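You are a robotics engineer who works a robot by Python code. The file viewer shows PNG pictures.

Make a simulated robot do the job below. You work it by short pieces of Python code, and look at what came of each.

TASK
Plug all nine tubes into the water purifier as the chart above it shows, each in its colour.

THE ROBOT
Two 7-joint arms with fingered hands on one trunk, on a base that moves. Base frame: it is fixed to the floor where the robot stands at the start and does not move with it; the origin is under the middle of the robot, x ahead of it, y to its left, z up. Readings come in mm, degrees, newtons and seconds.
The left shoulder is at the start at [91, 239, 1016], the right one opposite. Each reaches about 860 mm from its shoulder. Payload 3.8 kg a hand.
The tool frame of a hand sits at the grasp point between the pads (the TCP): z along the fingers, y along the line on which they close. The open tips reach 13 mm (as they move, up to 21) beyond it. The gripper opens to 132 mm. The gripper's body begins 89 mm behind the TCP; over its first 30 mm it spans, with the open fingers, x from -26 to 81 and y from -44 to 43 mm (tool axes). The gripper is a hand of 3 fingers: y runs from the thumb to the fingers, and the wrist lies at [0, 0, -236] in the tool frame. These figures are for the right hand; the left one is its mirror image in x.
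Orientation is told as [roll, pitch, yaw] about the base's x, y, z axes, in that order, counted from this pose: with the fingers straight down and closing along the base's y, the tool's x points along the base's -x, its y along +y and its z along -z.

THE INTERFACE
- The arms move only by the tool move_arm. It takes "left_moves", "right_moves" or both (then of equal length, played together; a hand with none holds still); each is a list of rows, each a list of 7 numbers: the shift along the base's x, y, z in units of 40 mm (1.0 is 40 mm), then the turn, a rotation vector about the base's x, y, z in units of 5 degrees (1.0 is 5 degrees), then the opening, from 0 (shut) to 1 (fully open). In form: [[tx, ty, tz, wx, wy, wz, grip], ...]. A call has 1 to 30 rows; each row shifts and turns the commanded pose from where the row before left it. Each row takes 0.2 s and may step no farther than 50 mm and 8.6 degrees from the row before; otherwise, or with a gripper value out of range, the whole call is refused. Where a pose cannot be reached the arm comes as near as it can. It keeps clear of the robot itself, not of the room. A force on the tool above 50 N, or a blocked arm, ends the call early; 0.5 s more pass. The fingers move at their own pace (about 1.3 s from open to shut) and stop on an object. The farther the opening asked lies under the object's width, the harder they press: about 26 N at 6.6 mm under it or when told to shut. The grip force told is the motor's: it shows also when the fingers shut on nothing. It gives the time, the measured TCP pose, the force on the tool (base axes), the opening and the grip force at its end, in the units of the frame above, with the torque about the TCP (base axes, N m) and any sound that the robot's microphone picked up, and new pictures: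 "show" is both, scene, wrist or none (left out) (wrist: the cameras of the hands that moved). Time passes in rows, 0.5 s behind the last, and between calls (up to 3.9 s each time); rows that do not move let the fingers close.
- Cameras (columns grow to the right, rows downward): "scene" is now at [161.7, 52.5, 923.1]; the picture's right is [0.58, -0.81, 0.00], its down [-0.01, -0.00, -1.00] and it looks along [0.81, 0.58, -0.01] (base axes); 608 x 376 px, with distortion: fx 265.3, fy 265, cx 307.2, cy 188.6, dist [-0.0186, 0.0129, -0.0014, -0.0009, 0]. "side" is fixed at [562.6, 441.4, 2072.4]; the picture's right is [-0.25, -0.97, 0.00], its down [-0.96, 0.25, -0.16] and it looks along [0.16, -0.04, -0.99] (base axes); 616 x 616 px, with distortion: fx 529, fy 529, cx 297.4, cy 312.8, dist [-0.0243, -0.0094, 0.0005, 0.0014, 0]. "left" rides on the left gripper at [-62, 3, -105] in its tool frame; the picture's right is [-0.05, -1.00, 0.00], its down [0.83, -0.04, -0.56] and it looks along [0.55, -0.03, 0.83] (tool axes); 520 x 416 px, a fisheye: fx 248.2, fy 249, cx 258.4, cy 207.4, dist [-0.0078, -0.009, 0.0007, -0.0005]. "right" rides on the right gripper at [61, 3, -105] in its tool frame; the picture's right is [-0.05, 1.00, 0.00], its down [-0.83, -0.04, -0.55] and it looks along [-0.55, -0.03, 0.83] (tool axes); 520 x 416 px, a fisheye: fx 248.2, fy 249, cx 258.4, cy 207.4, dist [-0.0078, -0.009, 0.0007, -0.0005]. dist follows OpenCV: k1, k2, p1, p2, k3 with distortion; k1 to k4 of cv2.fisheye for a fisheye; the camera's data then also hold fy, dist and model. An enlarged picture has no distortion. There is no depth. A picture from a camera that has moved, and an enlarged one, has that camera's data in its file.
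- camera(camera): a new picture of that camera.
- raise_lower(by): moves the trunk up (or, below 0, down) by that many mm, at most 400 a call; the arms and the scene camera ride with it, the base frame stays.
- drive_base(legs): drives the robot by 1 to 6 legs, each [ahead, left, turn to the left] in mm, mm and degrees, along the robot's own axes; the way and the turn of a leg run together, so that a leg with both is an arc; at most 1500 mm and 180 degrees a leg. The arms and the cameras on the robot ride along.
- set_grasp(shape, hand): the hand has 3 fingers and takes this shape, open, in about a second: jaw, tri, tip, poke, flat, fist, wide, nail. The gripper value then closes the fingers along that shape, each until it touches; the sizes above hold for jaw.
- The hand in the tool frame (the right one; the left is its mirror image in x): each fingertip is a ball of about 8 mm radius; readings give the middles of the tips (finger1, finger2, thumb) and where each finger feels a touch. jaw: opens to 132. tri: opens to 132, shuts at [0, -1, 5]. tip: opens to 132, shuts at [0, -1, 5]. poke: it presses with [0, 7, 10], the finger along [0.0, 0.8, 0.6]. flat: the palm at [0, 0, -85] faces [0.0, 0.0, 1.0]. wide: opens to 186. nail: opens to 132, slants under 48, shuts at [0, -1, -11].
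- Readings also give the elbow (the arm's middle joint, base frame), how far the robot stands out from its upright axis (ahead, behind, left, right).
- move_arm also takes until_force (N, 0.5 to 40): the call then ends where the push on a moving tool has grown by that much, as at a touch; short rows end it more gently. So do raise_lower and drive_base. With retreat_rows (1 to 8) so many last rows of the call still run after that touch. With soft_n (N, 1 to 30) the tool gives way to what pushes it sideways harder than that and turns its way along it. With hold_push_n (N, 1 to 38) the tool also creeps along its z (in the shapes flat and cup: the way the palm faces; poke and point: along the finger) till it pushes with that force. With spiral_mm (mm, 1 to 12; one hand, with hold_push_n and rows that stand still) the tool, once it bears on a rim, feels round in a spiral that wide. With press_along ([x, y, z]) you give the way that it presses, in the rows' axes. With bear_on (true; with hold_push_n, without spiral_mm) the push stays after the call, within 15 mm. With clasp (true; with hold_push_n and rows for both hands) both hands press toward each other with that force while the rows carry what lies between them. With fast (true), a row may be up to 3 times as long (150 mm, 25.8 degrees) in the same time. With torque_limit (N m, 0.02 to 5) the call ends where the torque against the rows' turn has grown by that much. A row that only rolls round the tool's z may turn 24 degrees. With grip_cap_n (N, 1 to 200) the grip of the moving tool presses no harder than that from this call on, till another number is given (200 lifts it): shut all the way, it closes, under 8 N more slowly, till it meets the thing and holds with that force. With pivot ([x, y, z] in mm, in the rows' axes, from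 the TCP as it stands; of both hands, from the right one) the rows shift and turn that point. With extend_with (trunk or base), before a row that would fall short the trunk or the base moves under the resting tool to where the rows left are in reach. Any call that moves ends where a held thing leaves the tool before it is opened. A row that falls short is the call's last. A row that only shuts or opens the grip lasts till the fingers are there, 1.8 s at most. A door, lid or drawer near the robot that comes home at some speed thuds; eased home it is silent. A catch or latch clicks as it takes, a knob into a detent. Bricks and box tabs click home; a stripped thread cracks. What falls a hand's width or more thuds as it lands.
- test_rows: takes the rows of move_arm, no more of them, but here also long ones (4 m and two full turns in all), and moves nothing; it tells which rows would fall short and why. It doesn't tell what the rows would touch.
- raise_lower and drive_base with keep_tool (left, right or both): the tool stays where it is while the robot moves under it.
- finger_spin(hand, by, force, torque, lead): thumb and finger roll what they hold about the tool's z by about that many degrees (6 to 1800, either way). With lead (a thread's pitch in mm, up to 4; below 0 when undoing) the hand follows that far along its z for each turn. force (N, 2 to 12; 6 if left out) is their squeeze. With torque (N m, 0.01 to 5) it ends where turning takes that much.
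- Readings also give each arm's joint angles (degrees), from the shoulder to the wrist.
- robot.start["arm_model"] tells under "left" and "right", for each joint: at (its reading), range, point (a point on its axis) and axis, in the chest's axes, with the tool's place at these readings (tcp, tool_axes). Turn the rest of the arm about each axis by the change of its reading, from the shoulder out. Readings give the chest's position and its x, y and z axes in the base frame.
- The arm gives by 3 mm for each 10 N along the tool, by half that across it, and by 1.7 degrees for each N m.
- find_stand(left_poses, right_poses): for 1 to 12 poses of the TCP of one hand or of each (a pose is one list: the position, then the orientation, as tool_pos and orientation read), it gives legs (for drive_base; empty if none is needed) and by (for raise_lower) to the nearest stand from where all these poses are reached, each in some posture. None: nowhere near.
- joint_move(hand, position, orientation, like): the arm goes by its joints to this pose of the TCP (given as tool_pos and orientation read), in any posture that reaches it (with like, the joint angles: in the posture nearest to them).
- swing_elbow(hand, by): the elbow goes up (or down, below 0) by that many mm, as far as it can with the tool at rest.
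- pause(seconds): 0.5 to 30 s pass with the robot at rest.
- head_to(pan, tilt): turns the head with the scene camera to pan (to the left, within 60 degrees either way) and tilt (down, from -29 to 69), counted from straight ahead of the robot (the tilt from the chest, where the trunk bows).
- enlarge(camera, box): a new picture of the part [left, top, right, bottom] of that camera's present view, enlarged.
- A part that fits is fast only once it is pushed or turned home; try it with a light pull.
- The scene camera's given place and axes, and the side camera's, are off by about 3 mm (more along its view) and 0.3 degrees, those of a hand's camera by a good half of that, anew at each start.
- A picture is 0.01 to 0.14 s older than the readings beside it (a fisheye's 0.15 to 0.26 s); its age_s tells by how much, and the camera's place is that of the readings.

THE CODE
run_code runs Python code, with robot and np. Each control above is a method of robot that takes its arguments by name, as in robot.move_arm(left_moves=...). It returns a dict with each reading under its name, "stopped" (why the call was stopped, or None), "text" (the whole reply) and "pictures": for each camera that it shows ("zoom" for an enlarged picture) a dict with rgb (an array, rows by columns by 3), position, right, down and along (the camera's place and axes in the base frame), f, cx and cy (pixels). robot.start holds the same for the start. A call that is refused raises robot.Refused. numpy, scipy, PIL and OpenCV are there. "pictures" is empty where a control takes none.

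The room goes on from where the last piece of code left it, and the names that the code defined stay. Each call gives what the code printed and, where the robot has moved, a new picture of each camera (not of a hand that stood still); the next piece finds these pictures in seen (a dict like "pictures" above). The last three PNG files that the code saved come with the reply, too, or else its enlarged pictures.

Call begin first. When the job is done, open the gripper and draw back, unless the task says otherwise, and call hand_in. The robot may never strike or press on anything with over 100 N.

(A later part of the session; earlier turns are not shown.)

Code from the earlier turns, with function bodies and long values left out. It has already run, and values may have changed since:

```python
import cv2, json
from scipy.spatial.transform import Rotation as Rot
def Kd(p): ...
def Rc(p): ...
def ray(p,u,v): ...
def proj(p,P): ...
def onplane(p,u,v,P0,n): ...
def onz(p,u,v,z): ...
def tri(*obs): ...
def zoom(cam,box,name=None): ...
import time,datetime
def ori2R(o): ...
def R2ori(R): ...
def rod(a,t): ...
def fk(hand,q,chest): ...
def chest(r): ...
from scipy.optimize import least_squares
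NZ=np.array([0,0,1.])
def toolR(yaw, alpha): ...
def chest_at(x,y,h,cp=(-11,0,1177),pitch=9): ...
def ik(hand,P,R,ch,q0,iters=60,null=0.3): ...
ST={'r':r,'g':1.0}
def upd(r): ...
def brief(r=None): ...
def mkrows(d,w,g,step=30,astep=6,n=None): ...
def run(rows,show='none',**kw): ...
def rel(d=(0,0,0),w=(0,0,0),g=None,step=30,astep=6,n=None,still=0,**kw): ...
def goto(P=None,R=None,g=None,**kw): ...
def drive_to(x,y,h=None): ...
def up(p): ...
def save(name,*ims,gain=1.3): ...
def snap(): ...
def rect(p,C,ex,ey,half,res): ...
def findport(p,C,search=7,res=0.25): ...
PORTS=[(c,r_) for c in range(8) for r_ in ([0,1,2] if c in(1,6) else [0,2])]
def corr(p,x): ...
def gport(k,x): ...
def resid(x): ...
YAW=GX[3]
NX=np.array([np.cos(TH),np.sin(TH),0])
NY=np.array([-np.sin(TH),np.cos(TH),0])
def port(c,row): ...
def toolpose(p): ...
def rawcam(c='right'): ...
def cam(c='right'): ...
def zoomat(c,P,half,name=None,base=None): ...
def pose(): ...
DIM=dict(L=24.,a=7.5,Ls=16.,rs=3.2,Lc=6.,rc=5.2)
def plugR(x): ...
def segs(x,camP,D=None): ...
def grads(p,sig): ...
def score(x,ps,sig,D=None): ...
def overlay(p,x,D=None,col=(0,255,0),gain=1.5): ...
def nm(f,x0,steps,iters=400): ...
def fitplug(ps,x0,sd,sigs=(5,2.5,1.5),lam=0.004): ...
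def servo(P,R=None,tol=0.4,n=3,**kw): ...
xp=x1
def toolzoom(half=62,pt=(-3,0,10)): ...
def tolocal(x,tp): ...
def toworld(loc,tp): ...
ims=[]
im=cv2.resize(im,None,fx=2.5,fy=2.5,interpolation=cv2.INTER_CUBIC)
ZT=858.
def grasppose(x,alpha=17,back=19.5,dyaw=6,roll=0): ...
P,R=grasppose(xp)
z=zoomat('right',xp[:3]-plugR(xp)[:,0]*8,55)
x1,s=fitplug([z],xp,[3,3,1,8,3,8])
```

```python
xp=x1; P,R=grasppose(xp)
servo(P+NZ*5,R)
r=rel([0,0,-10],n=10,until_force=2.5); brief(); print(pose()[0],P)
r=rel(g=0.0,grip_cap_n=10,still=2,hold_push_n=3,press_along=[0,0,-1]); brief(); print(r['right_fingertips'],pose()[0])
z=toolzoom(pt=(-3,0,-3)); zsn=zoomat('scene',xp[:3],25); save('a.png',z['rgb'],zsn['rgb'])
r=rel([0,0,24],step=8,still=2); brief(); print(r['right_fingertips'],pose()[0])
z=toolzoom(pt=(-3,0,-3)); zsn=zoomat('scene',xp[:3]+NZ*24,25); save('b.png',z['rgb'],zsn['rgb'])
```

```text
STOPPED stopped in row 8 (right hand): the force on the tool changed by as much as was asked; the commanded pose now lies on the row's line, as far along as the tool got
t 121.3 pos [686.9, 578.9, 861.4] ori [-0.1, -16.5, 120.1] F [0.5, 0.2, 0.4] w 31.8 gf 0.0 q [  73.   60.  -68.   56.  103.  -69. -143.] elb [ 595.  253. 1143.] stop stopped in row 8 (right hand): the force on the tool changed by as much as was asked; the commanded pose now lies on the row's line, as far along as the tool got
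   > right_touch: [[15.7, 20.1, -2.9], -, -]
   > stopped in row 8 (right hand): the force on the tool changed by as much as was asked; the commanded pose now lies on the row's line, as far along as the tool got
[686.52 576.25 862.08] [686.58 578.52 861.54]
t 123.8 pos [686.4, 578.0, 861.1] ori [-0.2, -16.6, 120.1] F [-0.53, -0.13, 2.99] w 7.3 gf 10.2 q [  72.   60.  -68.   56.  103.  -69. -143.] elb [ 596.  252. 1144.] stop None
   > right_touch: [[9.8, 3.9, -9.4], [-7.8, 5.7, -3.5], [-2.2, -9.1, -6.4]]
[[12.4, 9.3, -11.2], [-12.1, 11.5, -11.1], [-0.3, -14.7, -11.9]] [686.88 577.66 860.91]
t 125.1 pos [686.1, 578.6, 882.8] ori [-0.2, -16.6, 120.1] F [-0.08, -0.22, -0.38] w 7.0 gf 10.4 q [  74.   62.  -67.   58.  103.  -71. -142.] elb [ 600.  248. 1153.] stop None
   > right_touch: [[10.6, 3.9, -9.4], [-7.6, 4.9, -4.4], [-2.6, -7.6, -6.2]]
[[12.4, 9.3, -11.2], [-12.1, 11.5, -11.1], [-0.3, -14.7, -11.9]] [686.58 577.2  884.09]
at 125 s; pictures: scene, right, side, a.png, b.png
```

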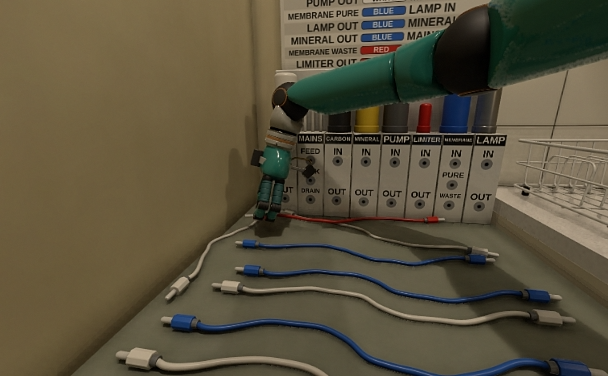

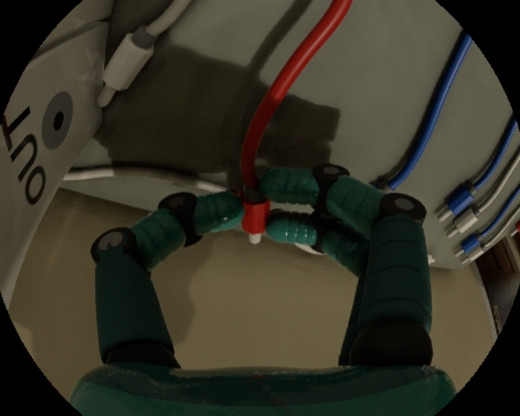

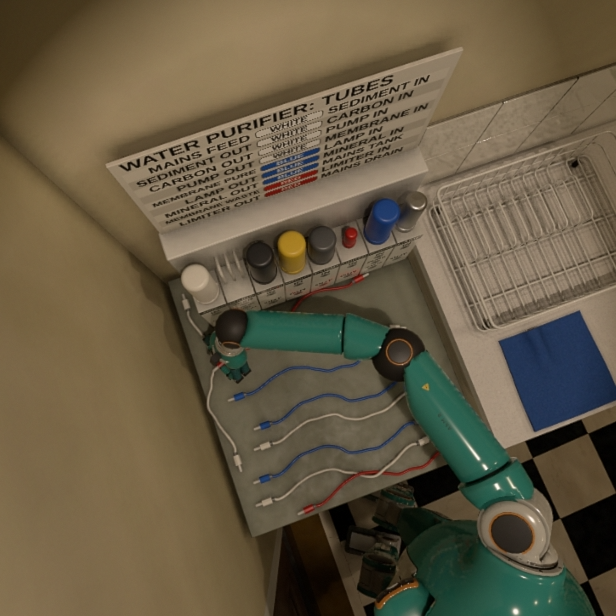

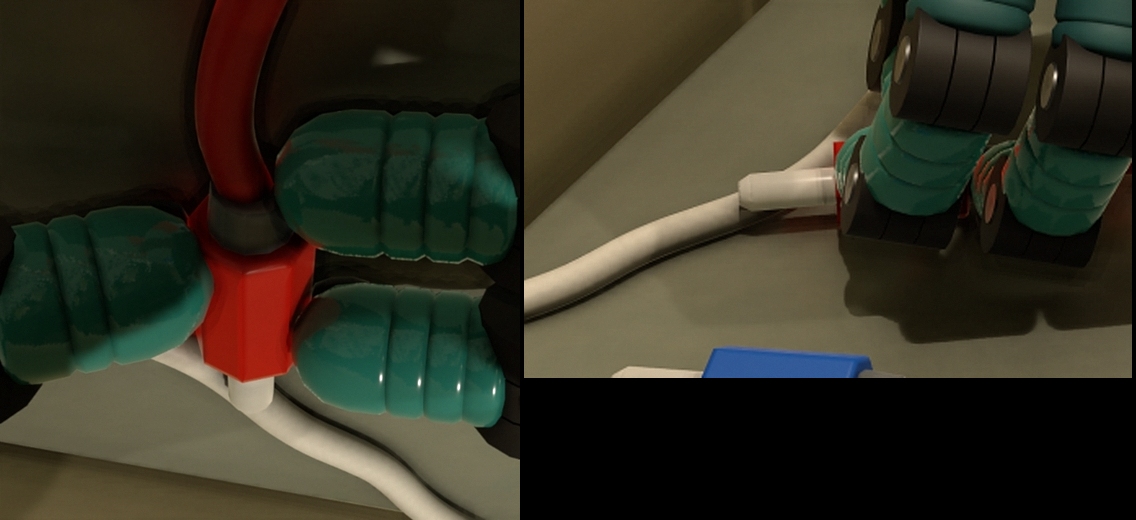

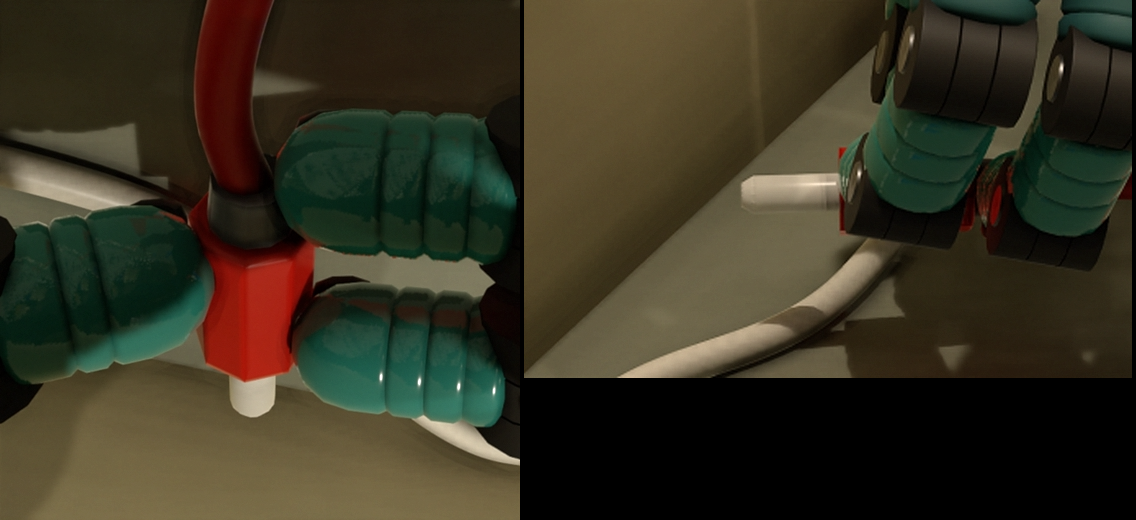

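```python
def fingermask(p):
    if 'mask' not in p:
        im=cv2.GaussianBlur(p['rgb'].astype(np.float32),(0,0),1.5); R_,G_,B_=im[...,0],im[...,1],im[...,2]
        m=((G_>R_*1.25+2)&(G_>B_*0.9)).astype(np.uint8)
        m=cv2.morphologyEx(m,cv2.MORPH_OPEN,np.ones((3,3))); m=cv2.morphologyEx(m,cv2.MORPH_CLOSE,cv2.getStructuringElement(2,(13,13)))
        p['mask']=m
    return p['mask']
def grads(p,sig):
    key=('G',sig)
    if key not in p:
        m=cv2.dilate(fingermask(p),cv2.getStructuringElement(2,(9,9))); w=(1-m).astype(np.float32)
        im=np.log(p['rgb'].astype(np.float32)+15)
        im=cv2.GaussianBlur(im*w[...,None],(0,0),sig)/(cv2.GaussianBlur(w,(0,0),sig)[...,None]+1e-3)
        k=sig/8*2.5*w[...,None]
        p[key]=(cv2.Sobel(im,cv2.CV_32F,1,0)*k,cv2.Sobel(im,cv2.CV_32F,0,1)*k,w)
    return p[key]
def score(x,ps,sig,D=None):
    s=0
    for p in ps:
        A,T,W,_=segs(x,np.array(p['position']),D); uv=proj(p,np.vstack([A,A+T*.5])); n=len(A); t=uv[n:]-uv[:n]; u=uv[:n].astype(np.float32); t/=np.linalg.norm(t,axis=1)[:,None]+1e-9
        Gx,Gy,w=grads(p,sig); f=lambda I:cv2.remap(I,u[:,:1],u[:,1:],cv2.INTER_LINEAR)[:,0]
        gx,gy,w=f(Gx),f(Gy),f(w)
        gn=np.linalg.norm(gx*-t[:,1:]+gy*t[:,:1],axis=1); gt=np.linalg.norm(gx*t[:,:1]+gy*t[:,1:],axis=1)
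        v=np.maximum(gn-gt,0); s+=(W*(np.sqrt(v/(v+0.5))*w+(1-w)*0.4)).sum()/W.sum()
    return s/len(ps)
def multifit(ps,x0,sd,n=6,seed=0):
    rng=np.random.default_rng(seed); x0=np.array(x0,float); sd=np.array(sd,float); lam=0.004; res=[]
    cand=[x0]+[x0+rng.normal(size=6)*sd*0.7 for i in range(400)]
    c=[-score(v,ps,5)+lam*(((v-x0)/sd)**2).sum() for v in cand]
    for i in [0]+list(np.argsort(c)[:n-1]):
        x=cand[i]
        for sig in (4,2.5,1.5):
            x,f=nm(lambda v:-score(v,ps,sig)+lam*(((v-x0)/sd)**2).sum(),x,np.minimum(np.array([1,1,1,3,3,5.])*sig/4,sd),350)
        res.append((f,x))
    res.sort(key=lambda a:a[0]); return res[0][1],res
t0=time.time()
x0=xp+[0,0,23.5,0,-1,0]
x3,res=multifit([z],x0,[2,2,1.5,6,5,15]); print(time.time()-t0)
for f,x in res: print(round(f,3),x,tolocal(x,z['tool'])[0])
save('a.png',overlay(z,x3,gain=1.3),overlay(zsn,x3,gain=1.3),gain=1)
```

```text
9.036356449127197
-0.586 [679.55 593.31 887.95 116.85   3.85 -16.93] [-17.83  -2.03   1.33]
-0.579 [679.42 593.25 888.08 116.18   3.53 -15.23] [-17.89  -1.89   1.21]
-0.578 [679.32 593.45 887.94 116.16   3.58 -15.13] [-18.06  -1.9    1.4 ]
-0.577 [679.18 593.73 887.74 116.19   3.74 -15.16] [-18.3   -1.92   1.69]
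-0.576 [679.08 593.91 887.6  116.14   3.85 -15.17] [-18.46  -1.93   1.88]
-0.572 [679.41 593.26 887.94 116.14   3.4  -14.83] [-17.85  -1.88   1.35]
at 125 s; pictures: a.png
```

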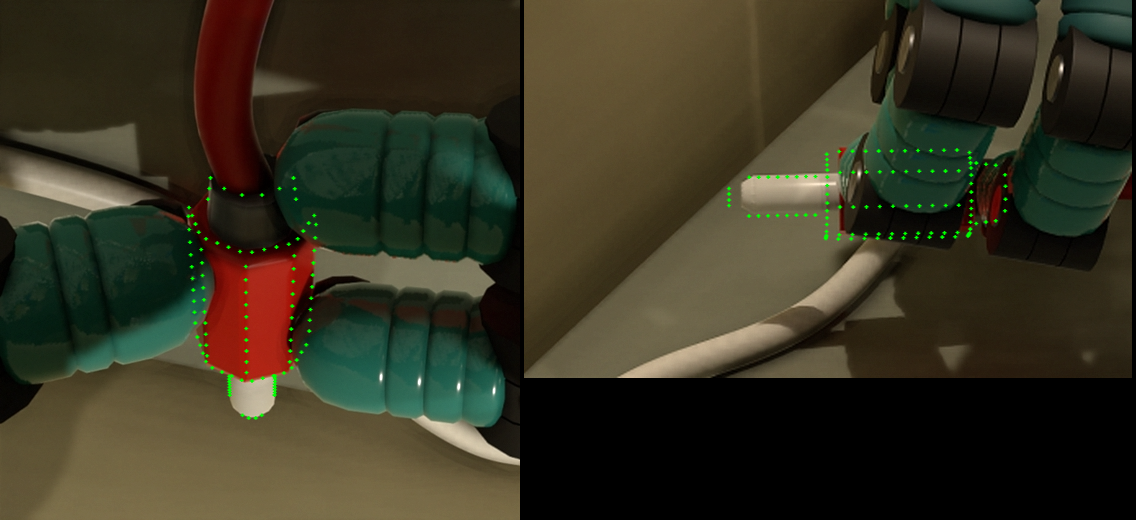

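```python
LOC=tolocal(x3,z['tool'])
def plugnow(): return toworld(LOC,pose())
def plugto(F,yaw,pitch=0,roll=0):
    # tool pose that puts the plug's shoulder at F with given yaw and pitch; hand kept upright about the plug axis
    ax=LOC[1][:,0]; u=np.array([0,0,-1.]); u=u-ax*(u@ax); u/=np.linalg.norm(u); Rl=np.c_[ax,np.cross(u,ax),u]
    R=plugR([0,0,0,yaw,pitch,roll])@Rl.T
    return np.array(F)-R@LOC[0],R
rel([0,0,25],step=10)
goto(*plugto([560,545,915],140),step=15,astep=4); brief()
z=toolzoom(pt=(-3,0,-3)); x4,s=fitplug([z],plugnow(),[2,2,2,5,5,8]); print(tolocal(x4,z['tool'])[0],x4,plugnow())
save('a.png',overlay(z,x4,gain=1.3),zoom('scene',[200,150,520,350])['rgb'],gain=1.2)
```

```text
t 128.3 pos [571.9, 535.4, 912.4] ori [-0.7, -13.2, 143.0] F [-0.4, 0.1, -0.2] w 6.6 gf 10.0 q [  74.   72.  -68.   91.  100.  -73. -140.] elb [ 610.  203. 1182.] stop None
   > right_touch: [[10.9, 3.9, -9.0], [-7.9, 5.1, -4.2], [-3.0, -7.8, -6.1]]
[-18.24  -2.14   1.22] [558.47 546.13 914.88 139.92   0.25 -14.39] [558.7  545.83 914.68 139.55   0.4  -17.66]
at 129 s; pictures: scene, right, side, a.png
```

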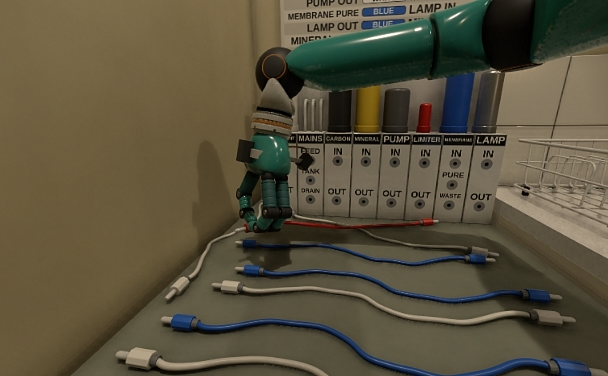

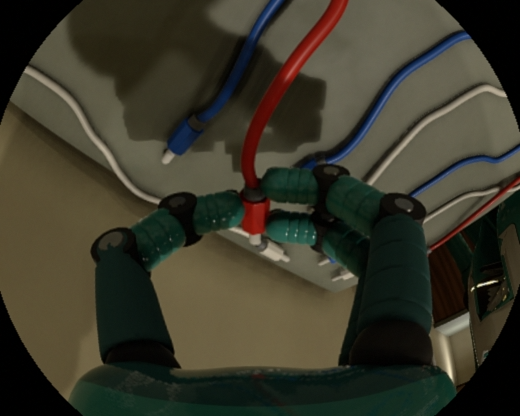

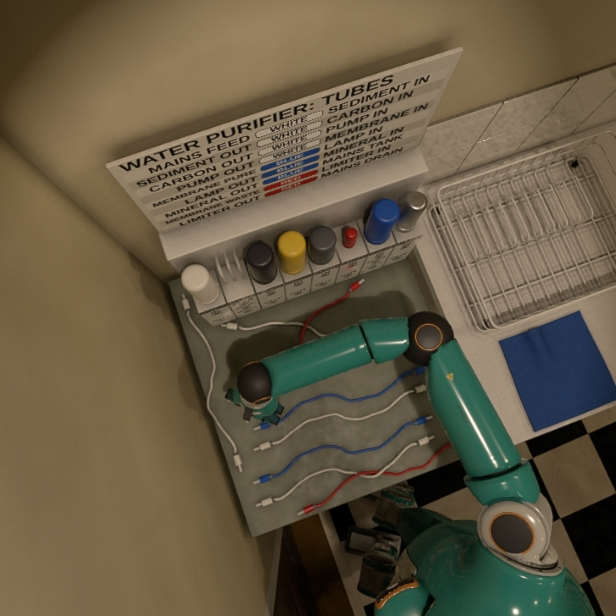

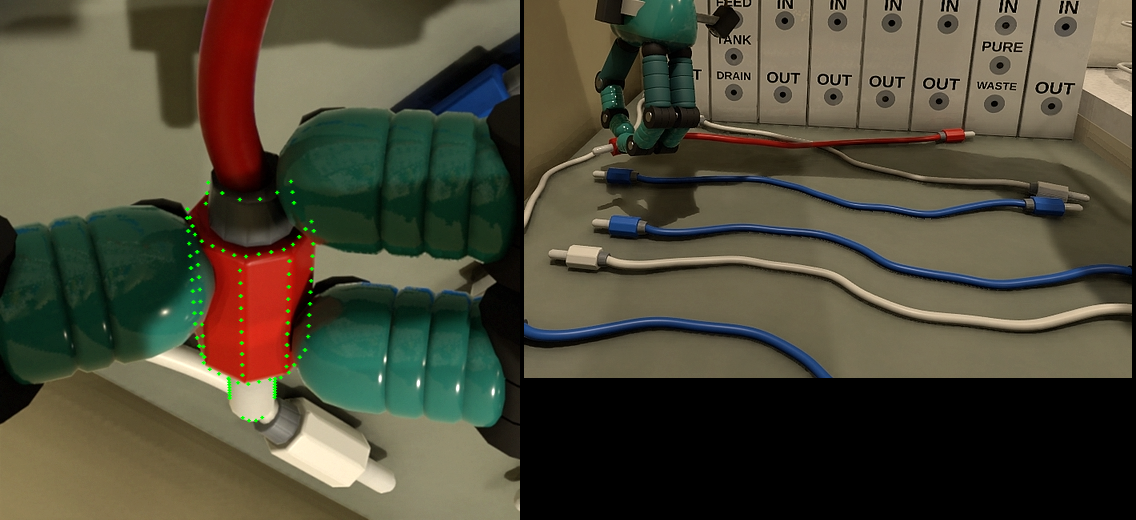

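```python
goto(*plugto([455,530,930],150),step=15,astep=4); brief()
a=zoom('side',[160,250,490,550])
goto(*plugto([560,540,960],85),step=15,astep=4)
b=zoom('side',[160,250,490,550])
goto(*plugto(port(1,0)-NX*80+NZ*40,YAW),step=15,astep=4); brief()
z=toolzoom(pt=(-3,0,-3)); x4,s=fitplug([z],plugnow(),[2,2,2,5,5,8]); print(tolocal(x4,z['tool'])[0],x4,plugnow())
save('a.png',a['rgb'],b['rgb']); save('b.png',overlay(z,x4,gain=1.3),zoom('scene',[200,150,520,350])['rgb'],gain=1.2)
```

```text
t 130.6 pos [469.2, 522.3, 930.0] ori [-0.8, -12.6, 153.6] F [0.3, 0.5, -0.6] w 6.6 gf 10.3 q [  77.   71.  -69.  108.   97.  -74. -131.] elb [ 609.  214. 1191.] stop None
   > right_touch: [[10.9, 4.3, -9.2], [-7.9, 5.6, -4.1], [-2.4, -9.5, -6.1]]
t 139.0 pos [686.8, 491.4, 938.0] ori [-0.6, -13.0, 9.0] F [0.2, -1.4, -0.8] w 5.7 gf 10.1 q [ 78.  76. -71.  90.  81. -82.  -5.] elb [ 614.  190. 1202.] stop None
   > right_touch: [[9.9, 3.7, -8.3], [-8.2, 4.8, -4.8], [1.4, -8.3, -6.9]]
[-18.34  -1.7    0.28] [703.32 490.77 941.28   6.98   6.27 -22.98] [703.11 490.39 940.15   5.53   0.04 -17.82]
at 142 s; pictures: scene, right, side, a.png, b.png
```

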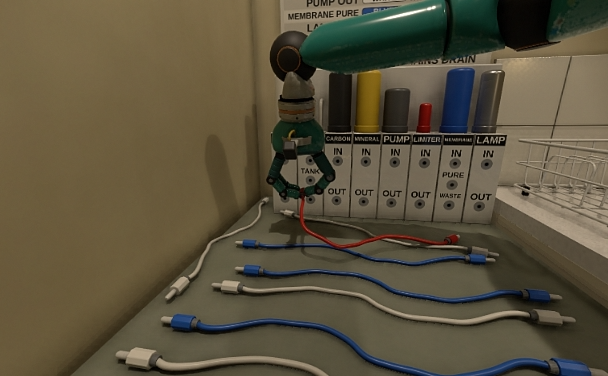

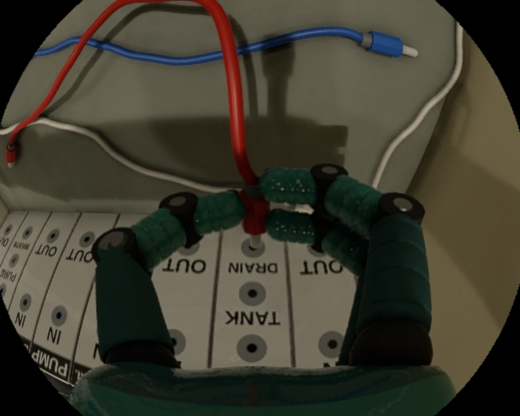

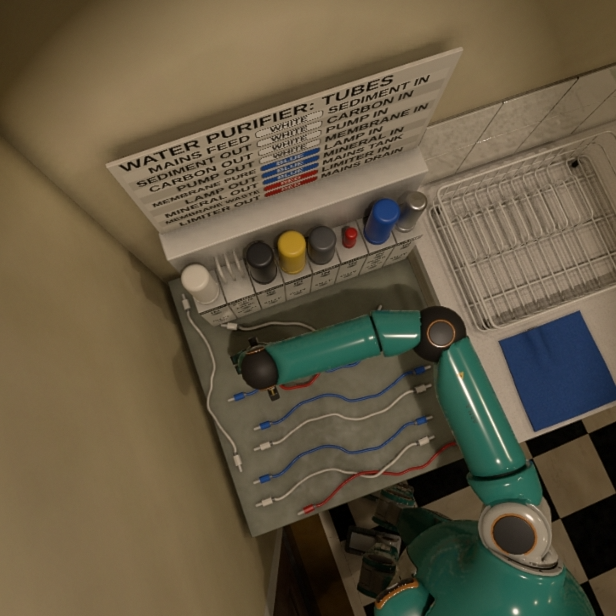

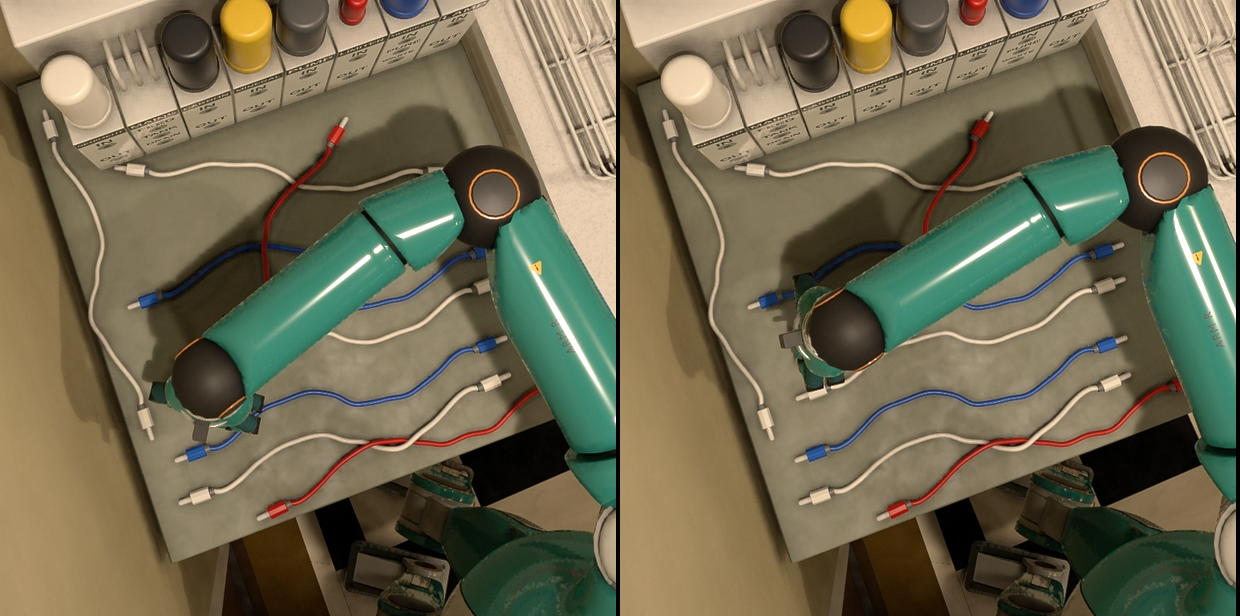

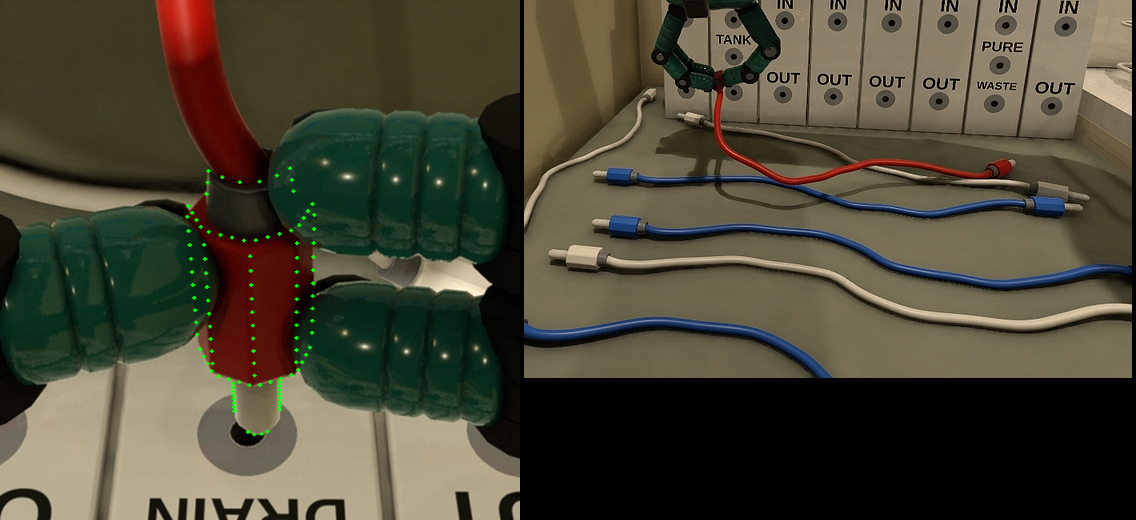

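```python
a=rawcam('left')['rgb']
r=upd(robot.set_grasp(shape='jaw',hand='left')); r=upd(robot.move_arm(left_moves=[[0,0,0,0,0,0,0.12]],show='none')); print(r['left_fingertips'])
b=rawcam('left')['rgb']; save('a.png',a,b,gain=2.2)
z=toolzoom(pt=(-3,0,-3)); x4,s=fitplug([z],x4,[2,2,2,5,5,8]); print(tolocal(x4,z['tool'])[0],x4); brief()
```

```text
[[-12.0, 15.9, 4.5], [11.9, 16.4, 5.4], [-0.4, -17.2, 4.6]]
[-17.75  -1.78  -0.64] [703.32 492.05 940.69   6.66   6.72 -23.46]
t 148.4 pos [686.6, 491.5, 938.2] ori [-0.7, -12.9, 9.2] F [0.15, -0.11, -0.1] w 5.7 gf 9.8 q [ 78.  76. -71.  91.  81. -82.  -5.] elb [ 614.  190. 1202.] stop None
   > right_touch: [[8.6, 2.5, -5.2], [-8.0, 5.1, -4.7], [1.2, -7.3, -5.9]]
at 148 s; pictures: scene, side, a.png
```

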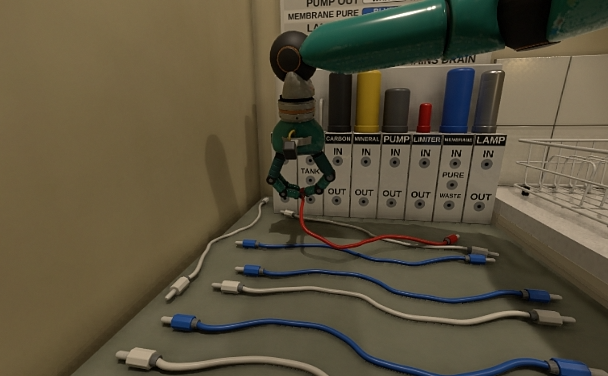

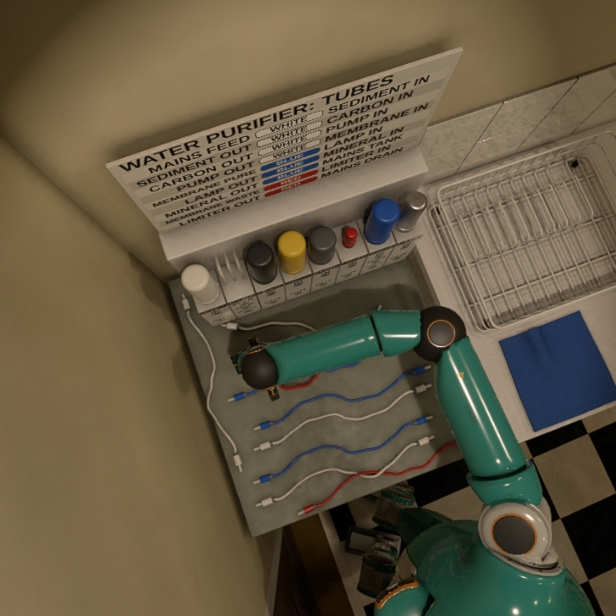

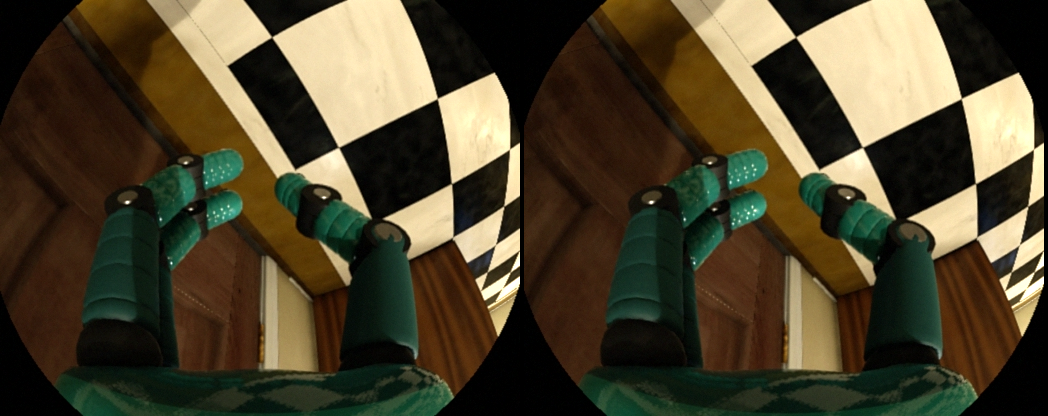

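```python
PLUGGED=set()
def localize(verbose=False):
    p=cam(); o=[]
    for k in PORTS:
        if k in PLUGGED: continue
        if np.linalg.norm(port(*k)-p['position'])>300: continue
        uv,s=findport(p,port(*k),search=5)
        if s>0.88: o.append((k,uv))
    def res(x):
        q=corr(p,x); return np.r_[np.ravel([(proj(q,port(*k))-uv)/0.2 for k,uv in o]),x[:3]/0.8,x[3:]/0.12]
    s=least_squares(res,np.zeros(6),loss='soft_l1')
    if verbose: print('loc',[k for k,_ in o],s.x,round(float(np.sqrt(np.mean(s.fun**2))),2))
    return p,corr(p,s.x),len(o)
def look(x0=None,sd=(1.5,1.5,1.5,3,3,6),loc=True,multi=False,verbose=True):
    global LOC
    raw=rawcam()
    if loc: p,q,n=localize(verbose)
    else: p=q=cam()
    Pt,Rt=p['tool']; dR=Rc(q)@Rc(p).T; tp=(q['position']+dR@(Pt-p['position']),dR@Rt)
    u,v=proj(p,Pt+Rt@np.array([-5,0,-3.])); z=dict(zoom('right',[u-62,v-62,u+62,v+62]))
    d=Rc(q)@Rc(raw).T; z['position']=q['position']; z['right'],z['down'],z['along']=(d@Rc(z)).T; z['tool']=tp
    x0=toworld(LOC,tp) if x0 is None else x0
    if multi: x,res=multifit([z],x0,sd,n=4); s=score(x,[z],1.5)
    else: x,s=fitplug([z],x0,sd,sigs=(4,2.5,1.5))
    LOC=tolocal(x,tp); ST['z']=z; ST['x']=x; ST['tp']=tp; ST['full']=q
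    if verbose: print('plug',x,'score',round(s,2),'loc',LOC[0],'rel alpha',round(float(np.degrees(np.arcsin(LOC[1][2,0]))),1),'rel yaw',round(float(np.degrees(np.arcsin(LOC[1][1,0]))),1))
    return x
def tiperr(k,x=None):
    x=ST['x'] if x is None else x; t=x[:3]+plugR(x)[:,0]*DIM['Ls']-port(*k); return np.array([t@NX,t@NY,t[2]])
def boxgap(tp=None):
    P,R=tp or ST['tp']; return min(-(P+R@np.array([-48,y,-102.])-port(0,0))@NX for y in(-14,14))
def shot(k=None,name='a.png',scene=True):
    im=overlay(ST['z'],ST['x'],gain=1.6)
    if k is not None:
        for t in np.arange(0,6.28,.3):
            for rr in(3.85,11):
                u,v=proj(ST['z'],port(*k)+rr*(NY*np.cos(t)+NZ*np.sin(t))); cv2.circle(im,(int(u*4),int(v*4)),4,(255,255,0),-1,cv2.LINE_AA,2)
    ims=[im[::-1,::-1],np.clip(ST['full']['rgb'][::-1,::-1]*1.5,0,255)]
    if scene: ims.append(np.clip(zoomat('scene',ST['x'][:3],45)['rgb']*1.5,0,255))
    save(name,*ims,gain=1)
def align(k,gap,pitch=0,n=3,tol=0.35,**kw):
    for i in range(n):
        ax=plugR([0,0,0,YAW,pitch,0])[:,0]
        P,R=plugto(port(*k)-NX*gap-ax*DIM['Ls'],YAW,pitch); p,Rr=ST['tp']
        w=np.degrees(Rot.from_matrix(R@Rr.T).as_rotvec())
        if np.linalg.norm(w)<1.2: w=w*0; P=p-(np.array([NX,NY,NZ]).T@(tiperr(k)+[gap,0,0]))
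        r=rel(P-p,w,step=12,astep=3,still=1,**kw); look(verbose=False); e=tiperr(k)
        print('tip',e,'yaw,pitch',ST['x'][3:5],'box',round(boxgap(),1),'F',r.get('right_mean force',r['right_force']))
        if r['stopped'] or (np.hypot(e[1],e[2])<tol and abs(e[0]+gap)<1): break
LOC=tolocal(x4,z['tool']); look()
k=(1,0); align(k,25,5,n=1); align(k,4,5); look(); shot(k)
```

```text
loc [(1, 1), (1, 2), (4, 0), (4, 2)] [-0.35 -0.15 -0.8  -0.07 -0.03  0.04] 0.49
plug [703.23 491.66 940.99   6.77   7.25 -23.6 ] score 0.54 loc [-18.13  -1.77  -0.27] rel alpha 5.6 rel yaw -2.2
tip [-25.53  -0.89  -0.1 ] yaw,pitch [5.66 5.69] box 31.0 F [-0.5, 0.1, 0.8]
tip [-4.19  0.89 -0.82] yaw,pitch [5.82 4.59] box 9.4 F [0.3, 0.3, 0.4]
tip [-3.5  -0.05  0.09] yaw,pitch [5.7  6.23] box 9.2 F [0.1, -0.5, -0.9]
loc [(1, 1), (4, 0), (5, 0)] [ 0.71 -0.67 -0.68  0.02 -0.04 -0.  ] 0.45
plug [765.56 495.13 896.84   5.67   6.43 -24.04] score 0.59 loc [-19.2   -1.86   0.9 ] rel alpha 4.2 rel yaw -2.0
at 152 s; pictures: scene, right, side, a.png
```

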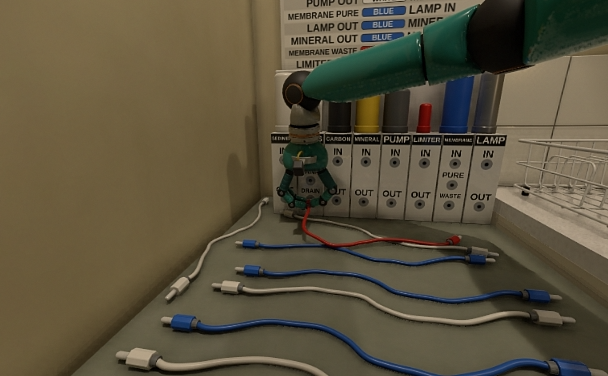

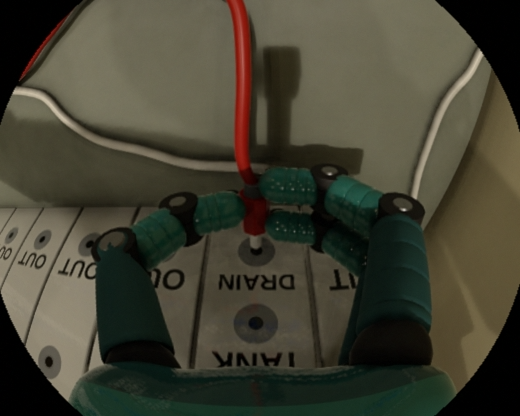

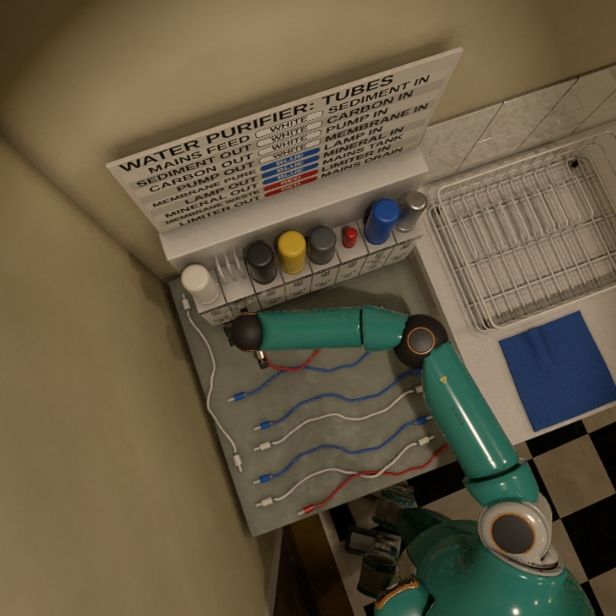

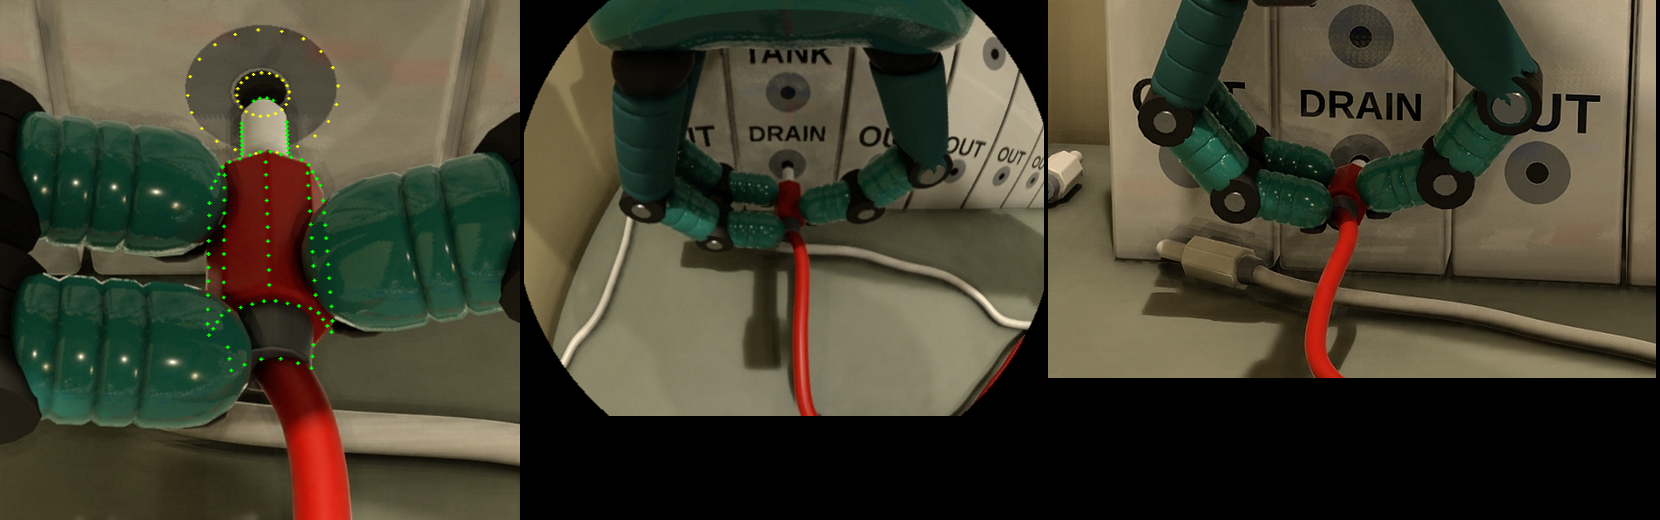

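```python
r=rel(NX*8.5+NZ*0.5,n=8,until_force=3); brief(); look(); print(tiperr(k),boxgap()); shot(k)
```

```text
t 153.5 pos [754.4, 495.7, 894.9] ori [-0.7, -10.5, 7.8] F [-1.5, -0.6, -1.9] w 5.6 gf 9.8 q [ 76.  69. -72.  68.  84. -76. -20.] elb [ 610.  216. 1174.] stop None
   > right_touch: [[8.8, 2.7, -6.5], [-8.2, 4.8, -4.1], [0.3, -7.7, -5.7]]
loc [(1, 1), (3, 0), (4, 0), (5, 0)] [ 0.31 -0.31  0.37  0.01 -0.09 -0.01] 0.68
plug [773.63 495.58 897.06   5.88   4.94 -25.38] score 0.6 loc [-19.17  -1.93   1.08] rel alpha 5.6 rel yaw -1.8
[ 4.99 -0.32 -0.33] 0.9998702456230276
at 154 s; pictures: scene, right, side, a.png
```

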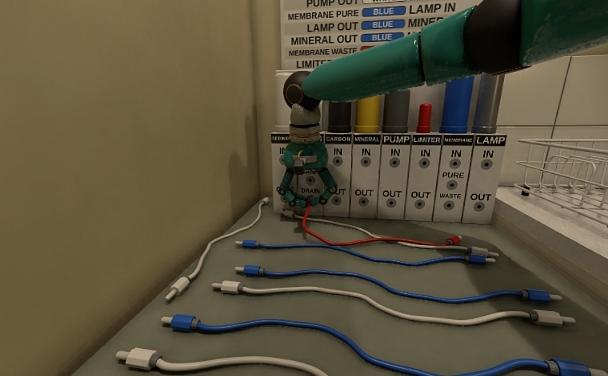

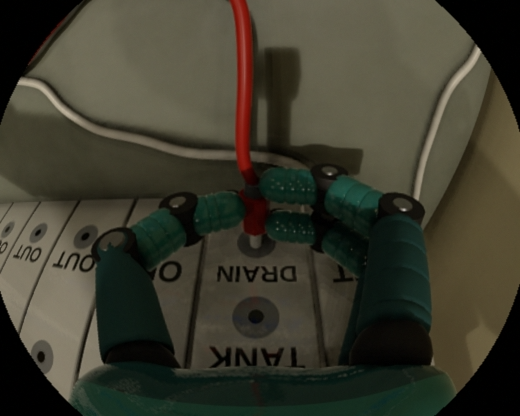

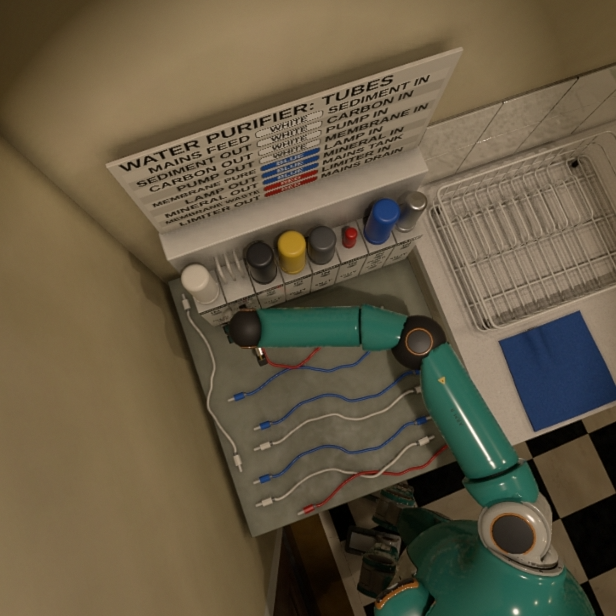

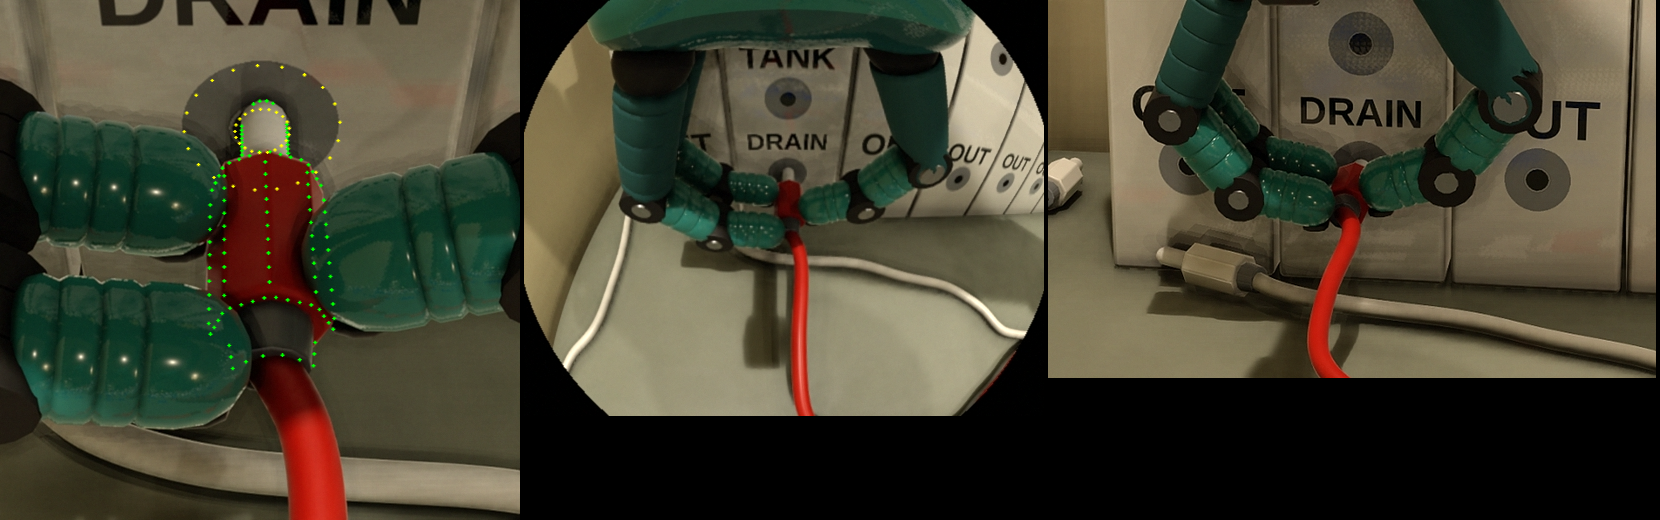

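```python
def lean(da,adv=0,dz=0,dy=0,back=19,n=None,**kw):
    x=ST['x']; C=x[:3]-plugR(x)[:,0]*back; P,R=ST['tp']
    w=-NY*da; Rw=Rot.from_rotvec(np.radians(w)).as_matrix()
    d=C+Rw@(P-C)-P+NX*adv+NZ*dz+NY*dy
    return rel(d,w,n=n or int(max(2,abs(da),abs(adv))),still=2,**kw)
def state(k):
    r=ST['r']; F=np.array(r.get('right_mean force',r['right_force'])); look(verbose=False); x=ST['x']
    print('tip',tiperr(k),'yaw,pitch',x[3:5],'box',round(boxgap(),1),'rel a',round(float(np.degrees(np.arcsin(LOC[1][2,0]))),1),'loc',LOC[0],'F',np.array([F@NX,F@NY,F[2]]),'w',r['right_gripper_width'],'gf',r['right_gripper_force'],[l for l in r['text'].split('\n') if 'sound' in l or 'click' in l or 'heard' in l])
for i in range(3):
    r=lean(2.5,adv=2,dz=-0.3,until_force=6); state(k)
    if r['stopped']: break
brief(); shot(k)
```

```text
tip [ 6.59  0.5  -0.83] yaw,pitch [7.52 4.31] box 3.3 rel a 8.8 loc [-18.01  -1.35   2.84] F [-0.18 -0.29 -0.84] w 5.7 gf 10.0 []
tip [ 7.27  0.1  -1.94] yaw,pitch [5.53 3.79] box 6.9 rel a 11.8 loc [-17.36  -1.14   3.29] F [-1.96 -0.6  -0.9 ] w 5.7 gf 10.3 []
tip [ 9.14  0.01 -1.21] yaw,pitch [5.9 5.8] box 9.8 rel a 12.1 loc [-17.19  -1.74   4.55] F [-4.21 -1.24 -0.31] w 5.8 gf 10.2 []
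t 156.5 pos [760.7, 496.9, 895.4] ori [-0.8, -18.0, 7.7] F [-4.07, -1.64, -0.31] w 5.8 gf 10.2 q [ 75.  71. -74.  75.  76. -74. -13.] elb [ 611.  209. 1182.] stop None
   > right_touch: [[7.7, 3.0, -5.8], [-7.4, 5.1, -1.5], [-2.8, -10.0, -4.7]]
at 157 s; pictures: scene, right, side, a.png
```

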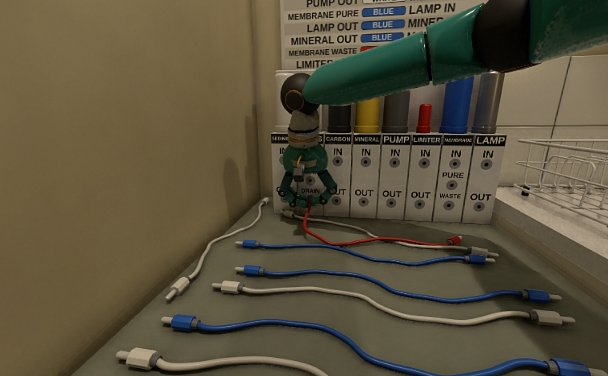

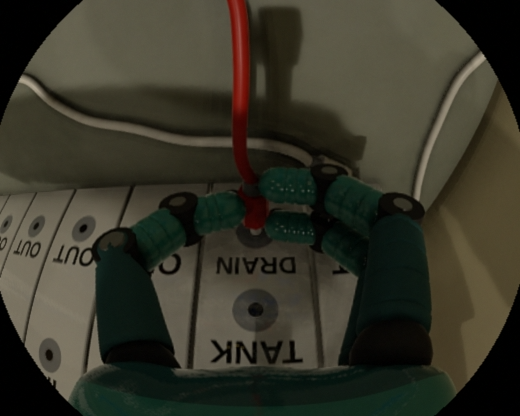

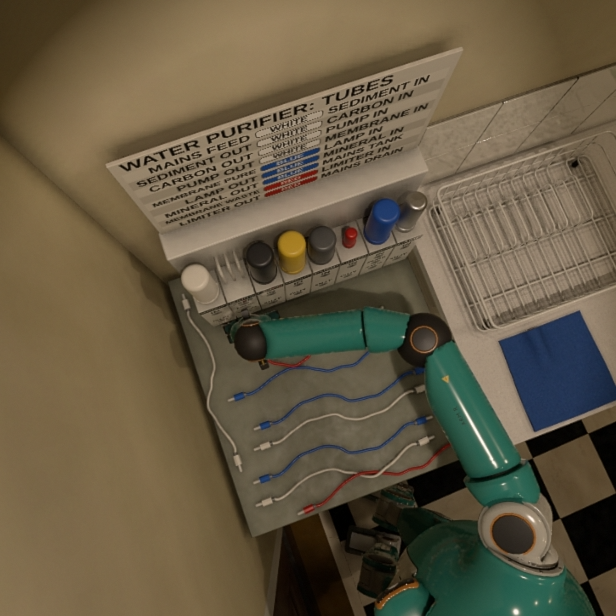

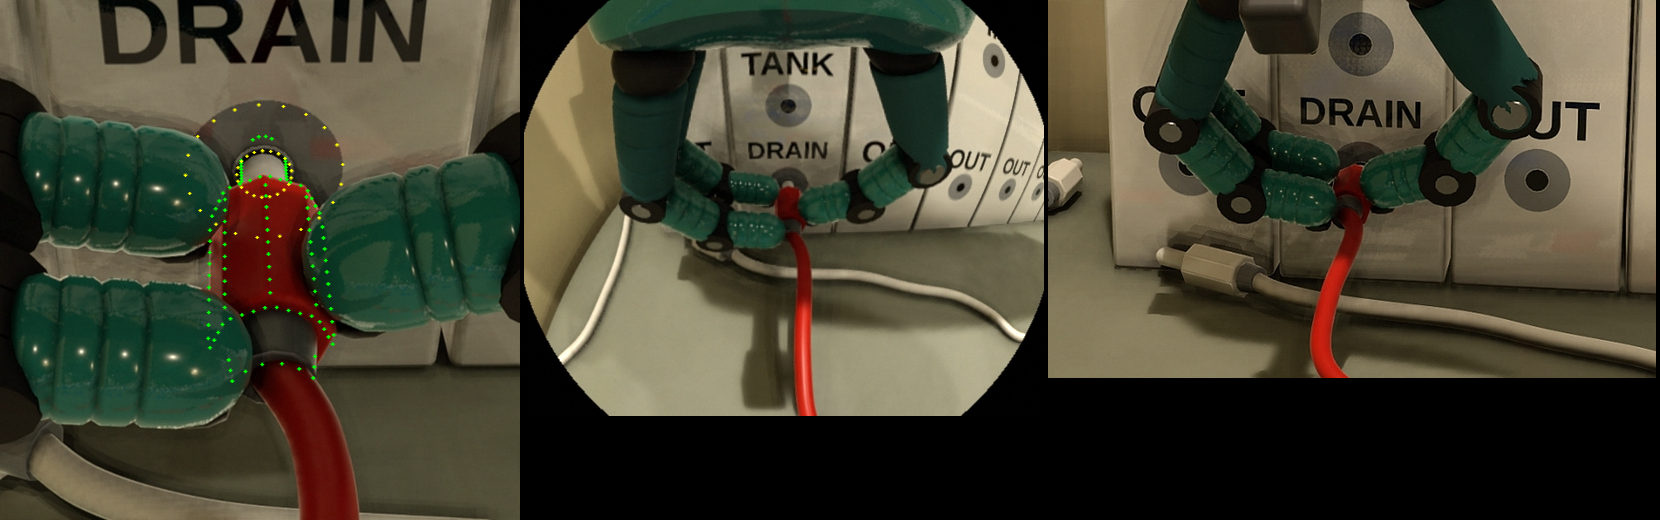

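```python
r=rel(g=0.17,still=2); brief()
def fitin(k,d0=8,sig=(4,2.5,1.5),z=None):
    # plug standing in port k: depth, yaw, pitch, roll free, small sideways slack
    z=z or ST['z']; best=None
    def mk(v):
        x=np.r_[0,0,0,v[1],v[2],v[3]]; x[:3]=port(*k)+NY*v[4]+NZ*v[5]-plugR(x)[:,0]*(DIM['Ls']-v[0]); return x
    for d in (d0-3,d0,min(d0+3,16)):
      for ro in (-15,0,15):
        v=np.array([d,YAW,2,ro,0,0.]); pr=lambda v:0.004*(((v[1]-YAW)/5)**2+((v[2]-1)/5)**2+(v[4]/.35)**2+(v[5]/.35)**2)
        for s in sig: v,f=nm(lambda v:-score(mk(v),[z],s)+pr(v),v,np.array([1.5,3,3,6,.4,.4])*s/4,200)
        if best is None or f<best[0]: best=(f,v)
    ST['x']=mk(best[1]); return best[1],-best[0]
def portzoom(k,half=50):
    raw=rawcam(); p,q,n=localize(); Pt,Rt=p['tool']; dR=Rc(q)@Rc(p).T; tp=(q['position']+dR@(Pt-p['position']),dR@Rt)
    u,v=proj(q,port(*k)-NX*15); z=dict(zoom('right',[u-half,v-half,u+half,v+half]))
    d=Rc(q)@Rc(raw).T; z['position']=q['position']; z['right'],z['down'],z['along']=(d@Rc(z)).T; z['tool']=tp
    ST['z']=z; ST['tp']=tp; ST['full']=q; return z
portzoom(k,60); print(fitin(k)); shot(k)
```

```text
t 159.2 pos [760.7, 496.9, 895.3] ori [-0.8, -18.0, 7.8] F [-0.23, 0.06, -0.07] w 22.0 gf 0.0 q [ 75.  71. -74.  76.  76. -74. -13.] elb [ 611.  209. 1182.] stop None
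(array([ 4.81,  6.48,  0.85, 20.13, -0.04, -0.26]), np.float64(0.6467468450735594))
at 159 s; pictures: scene, right, side, a.png
```

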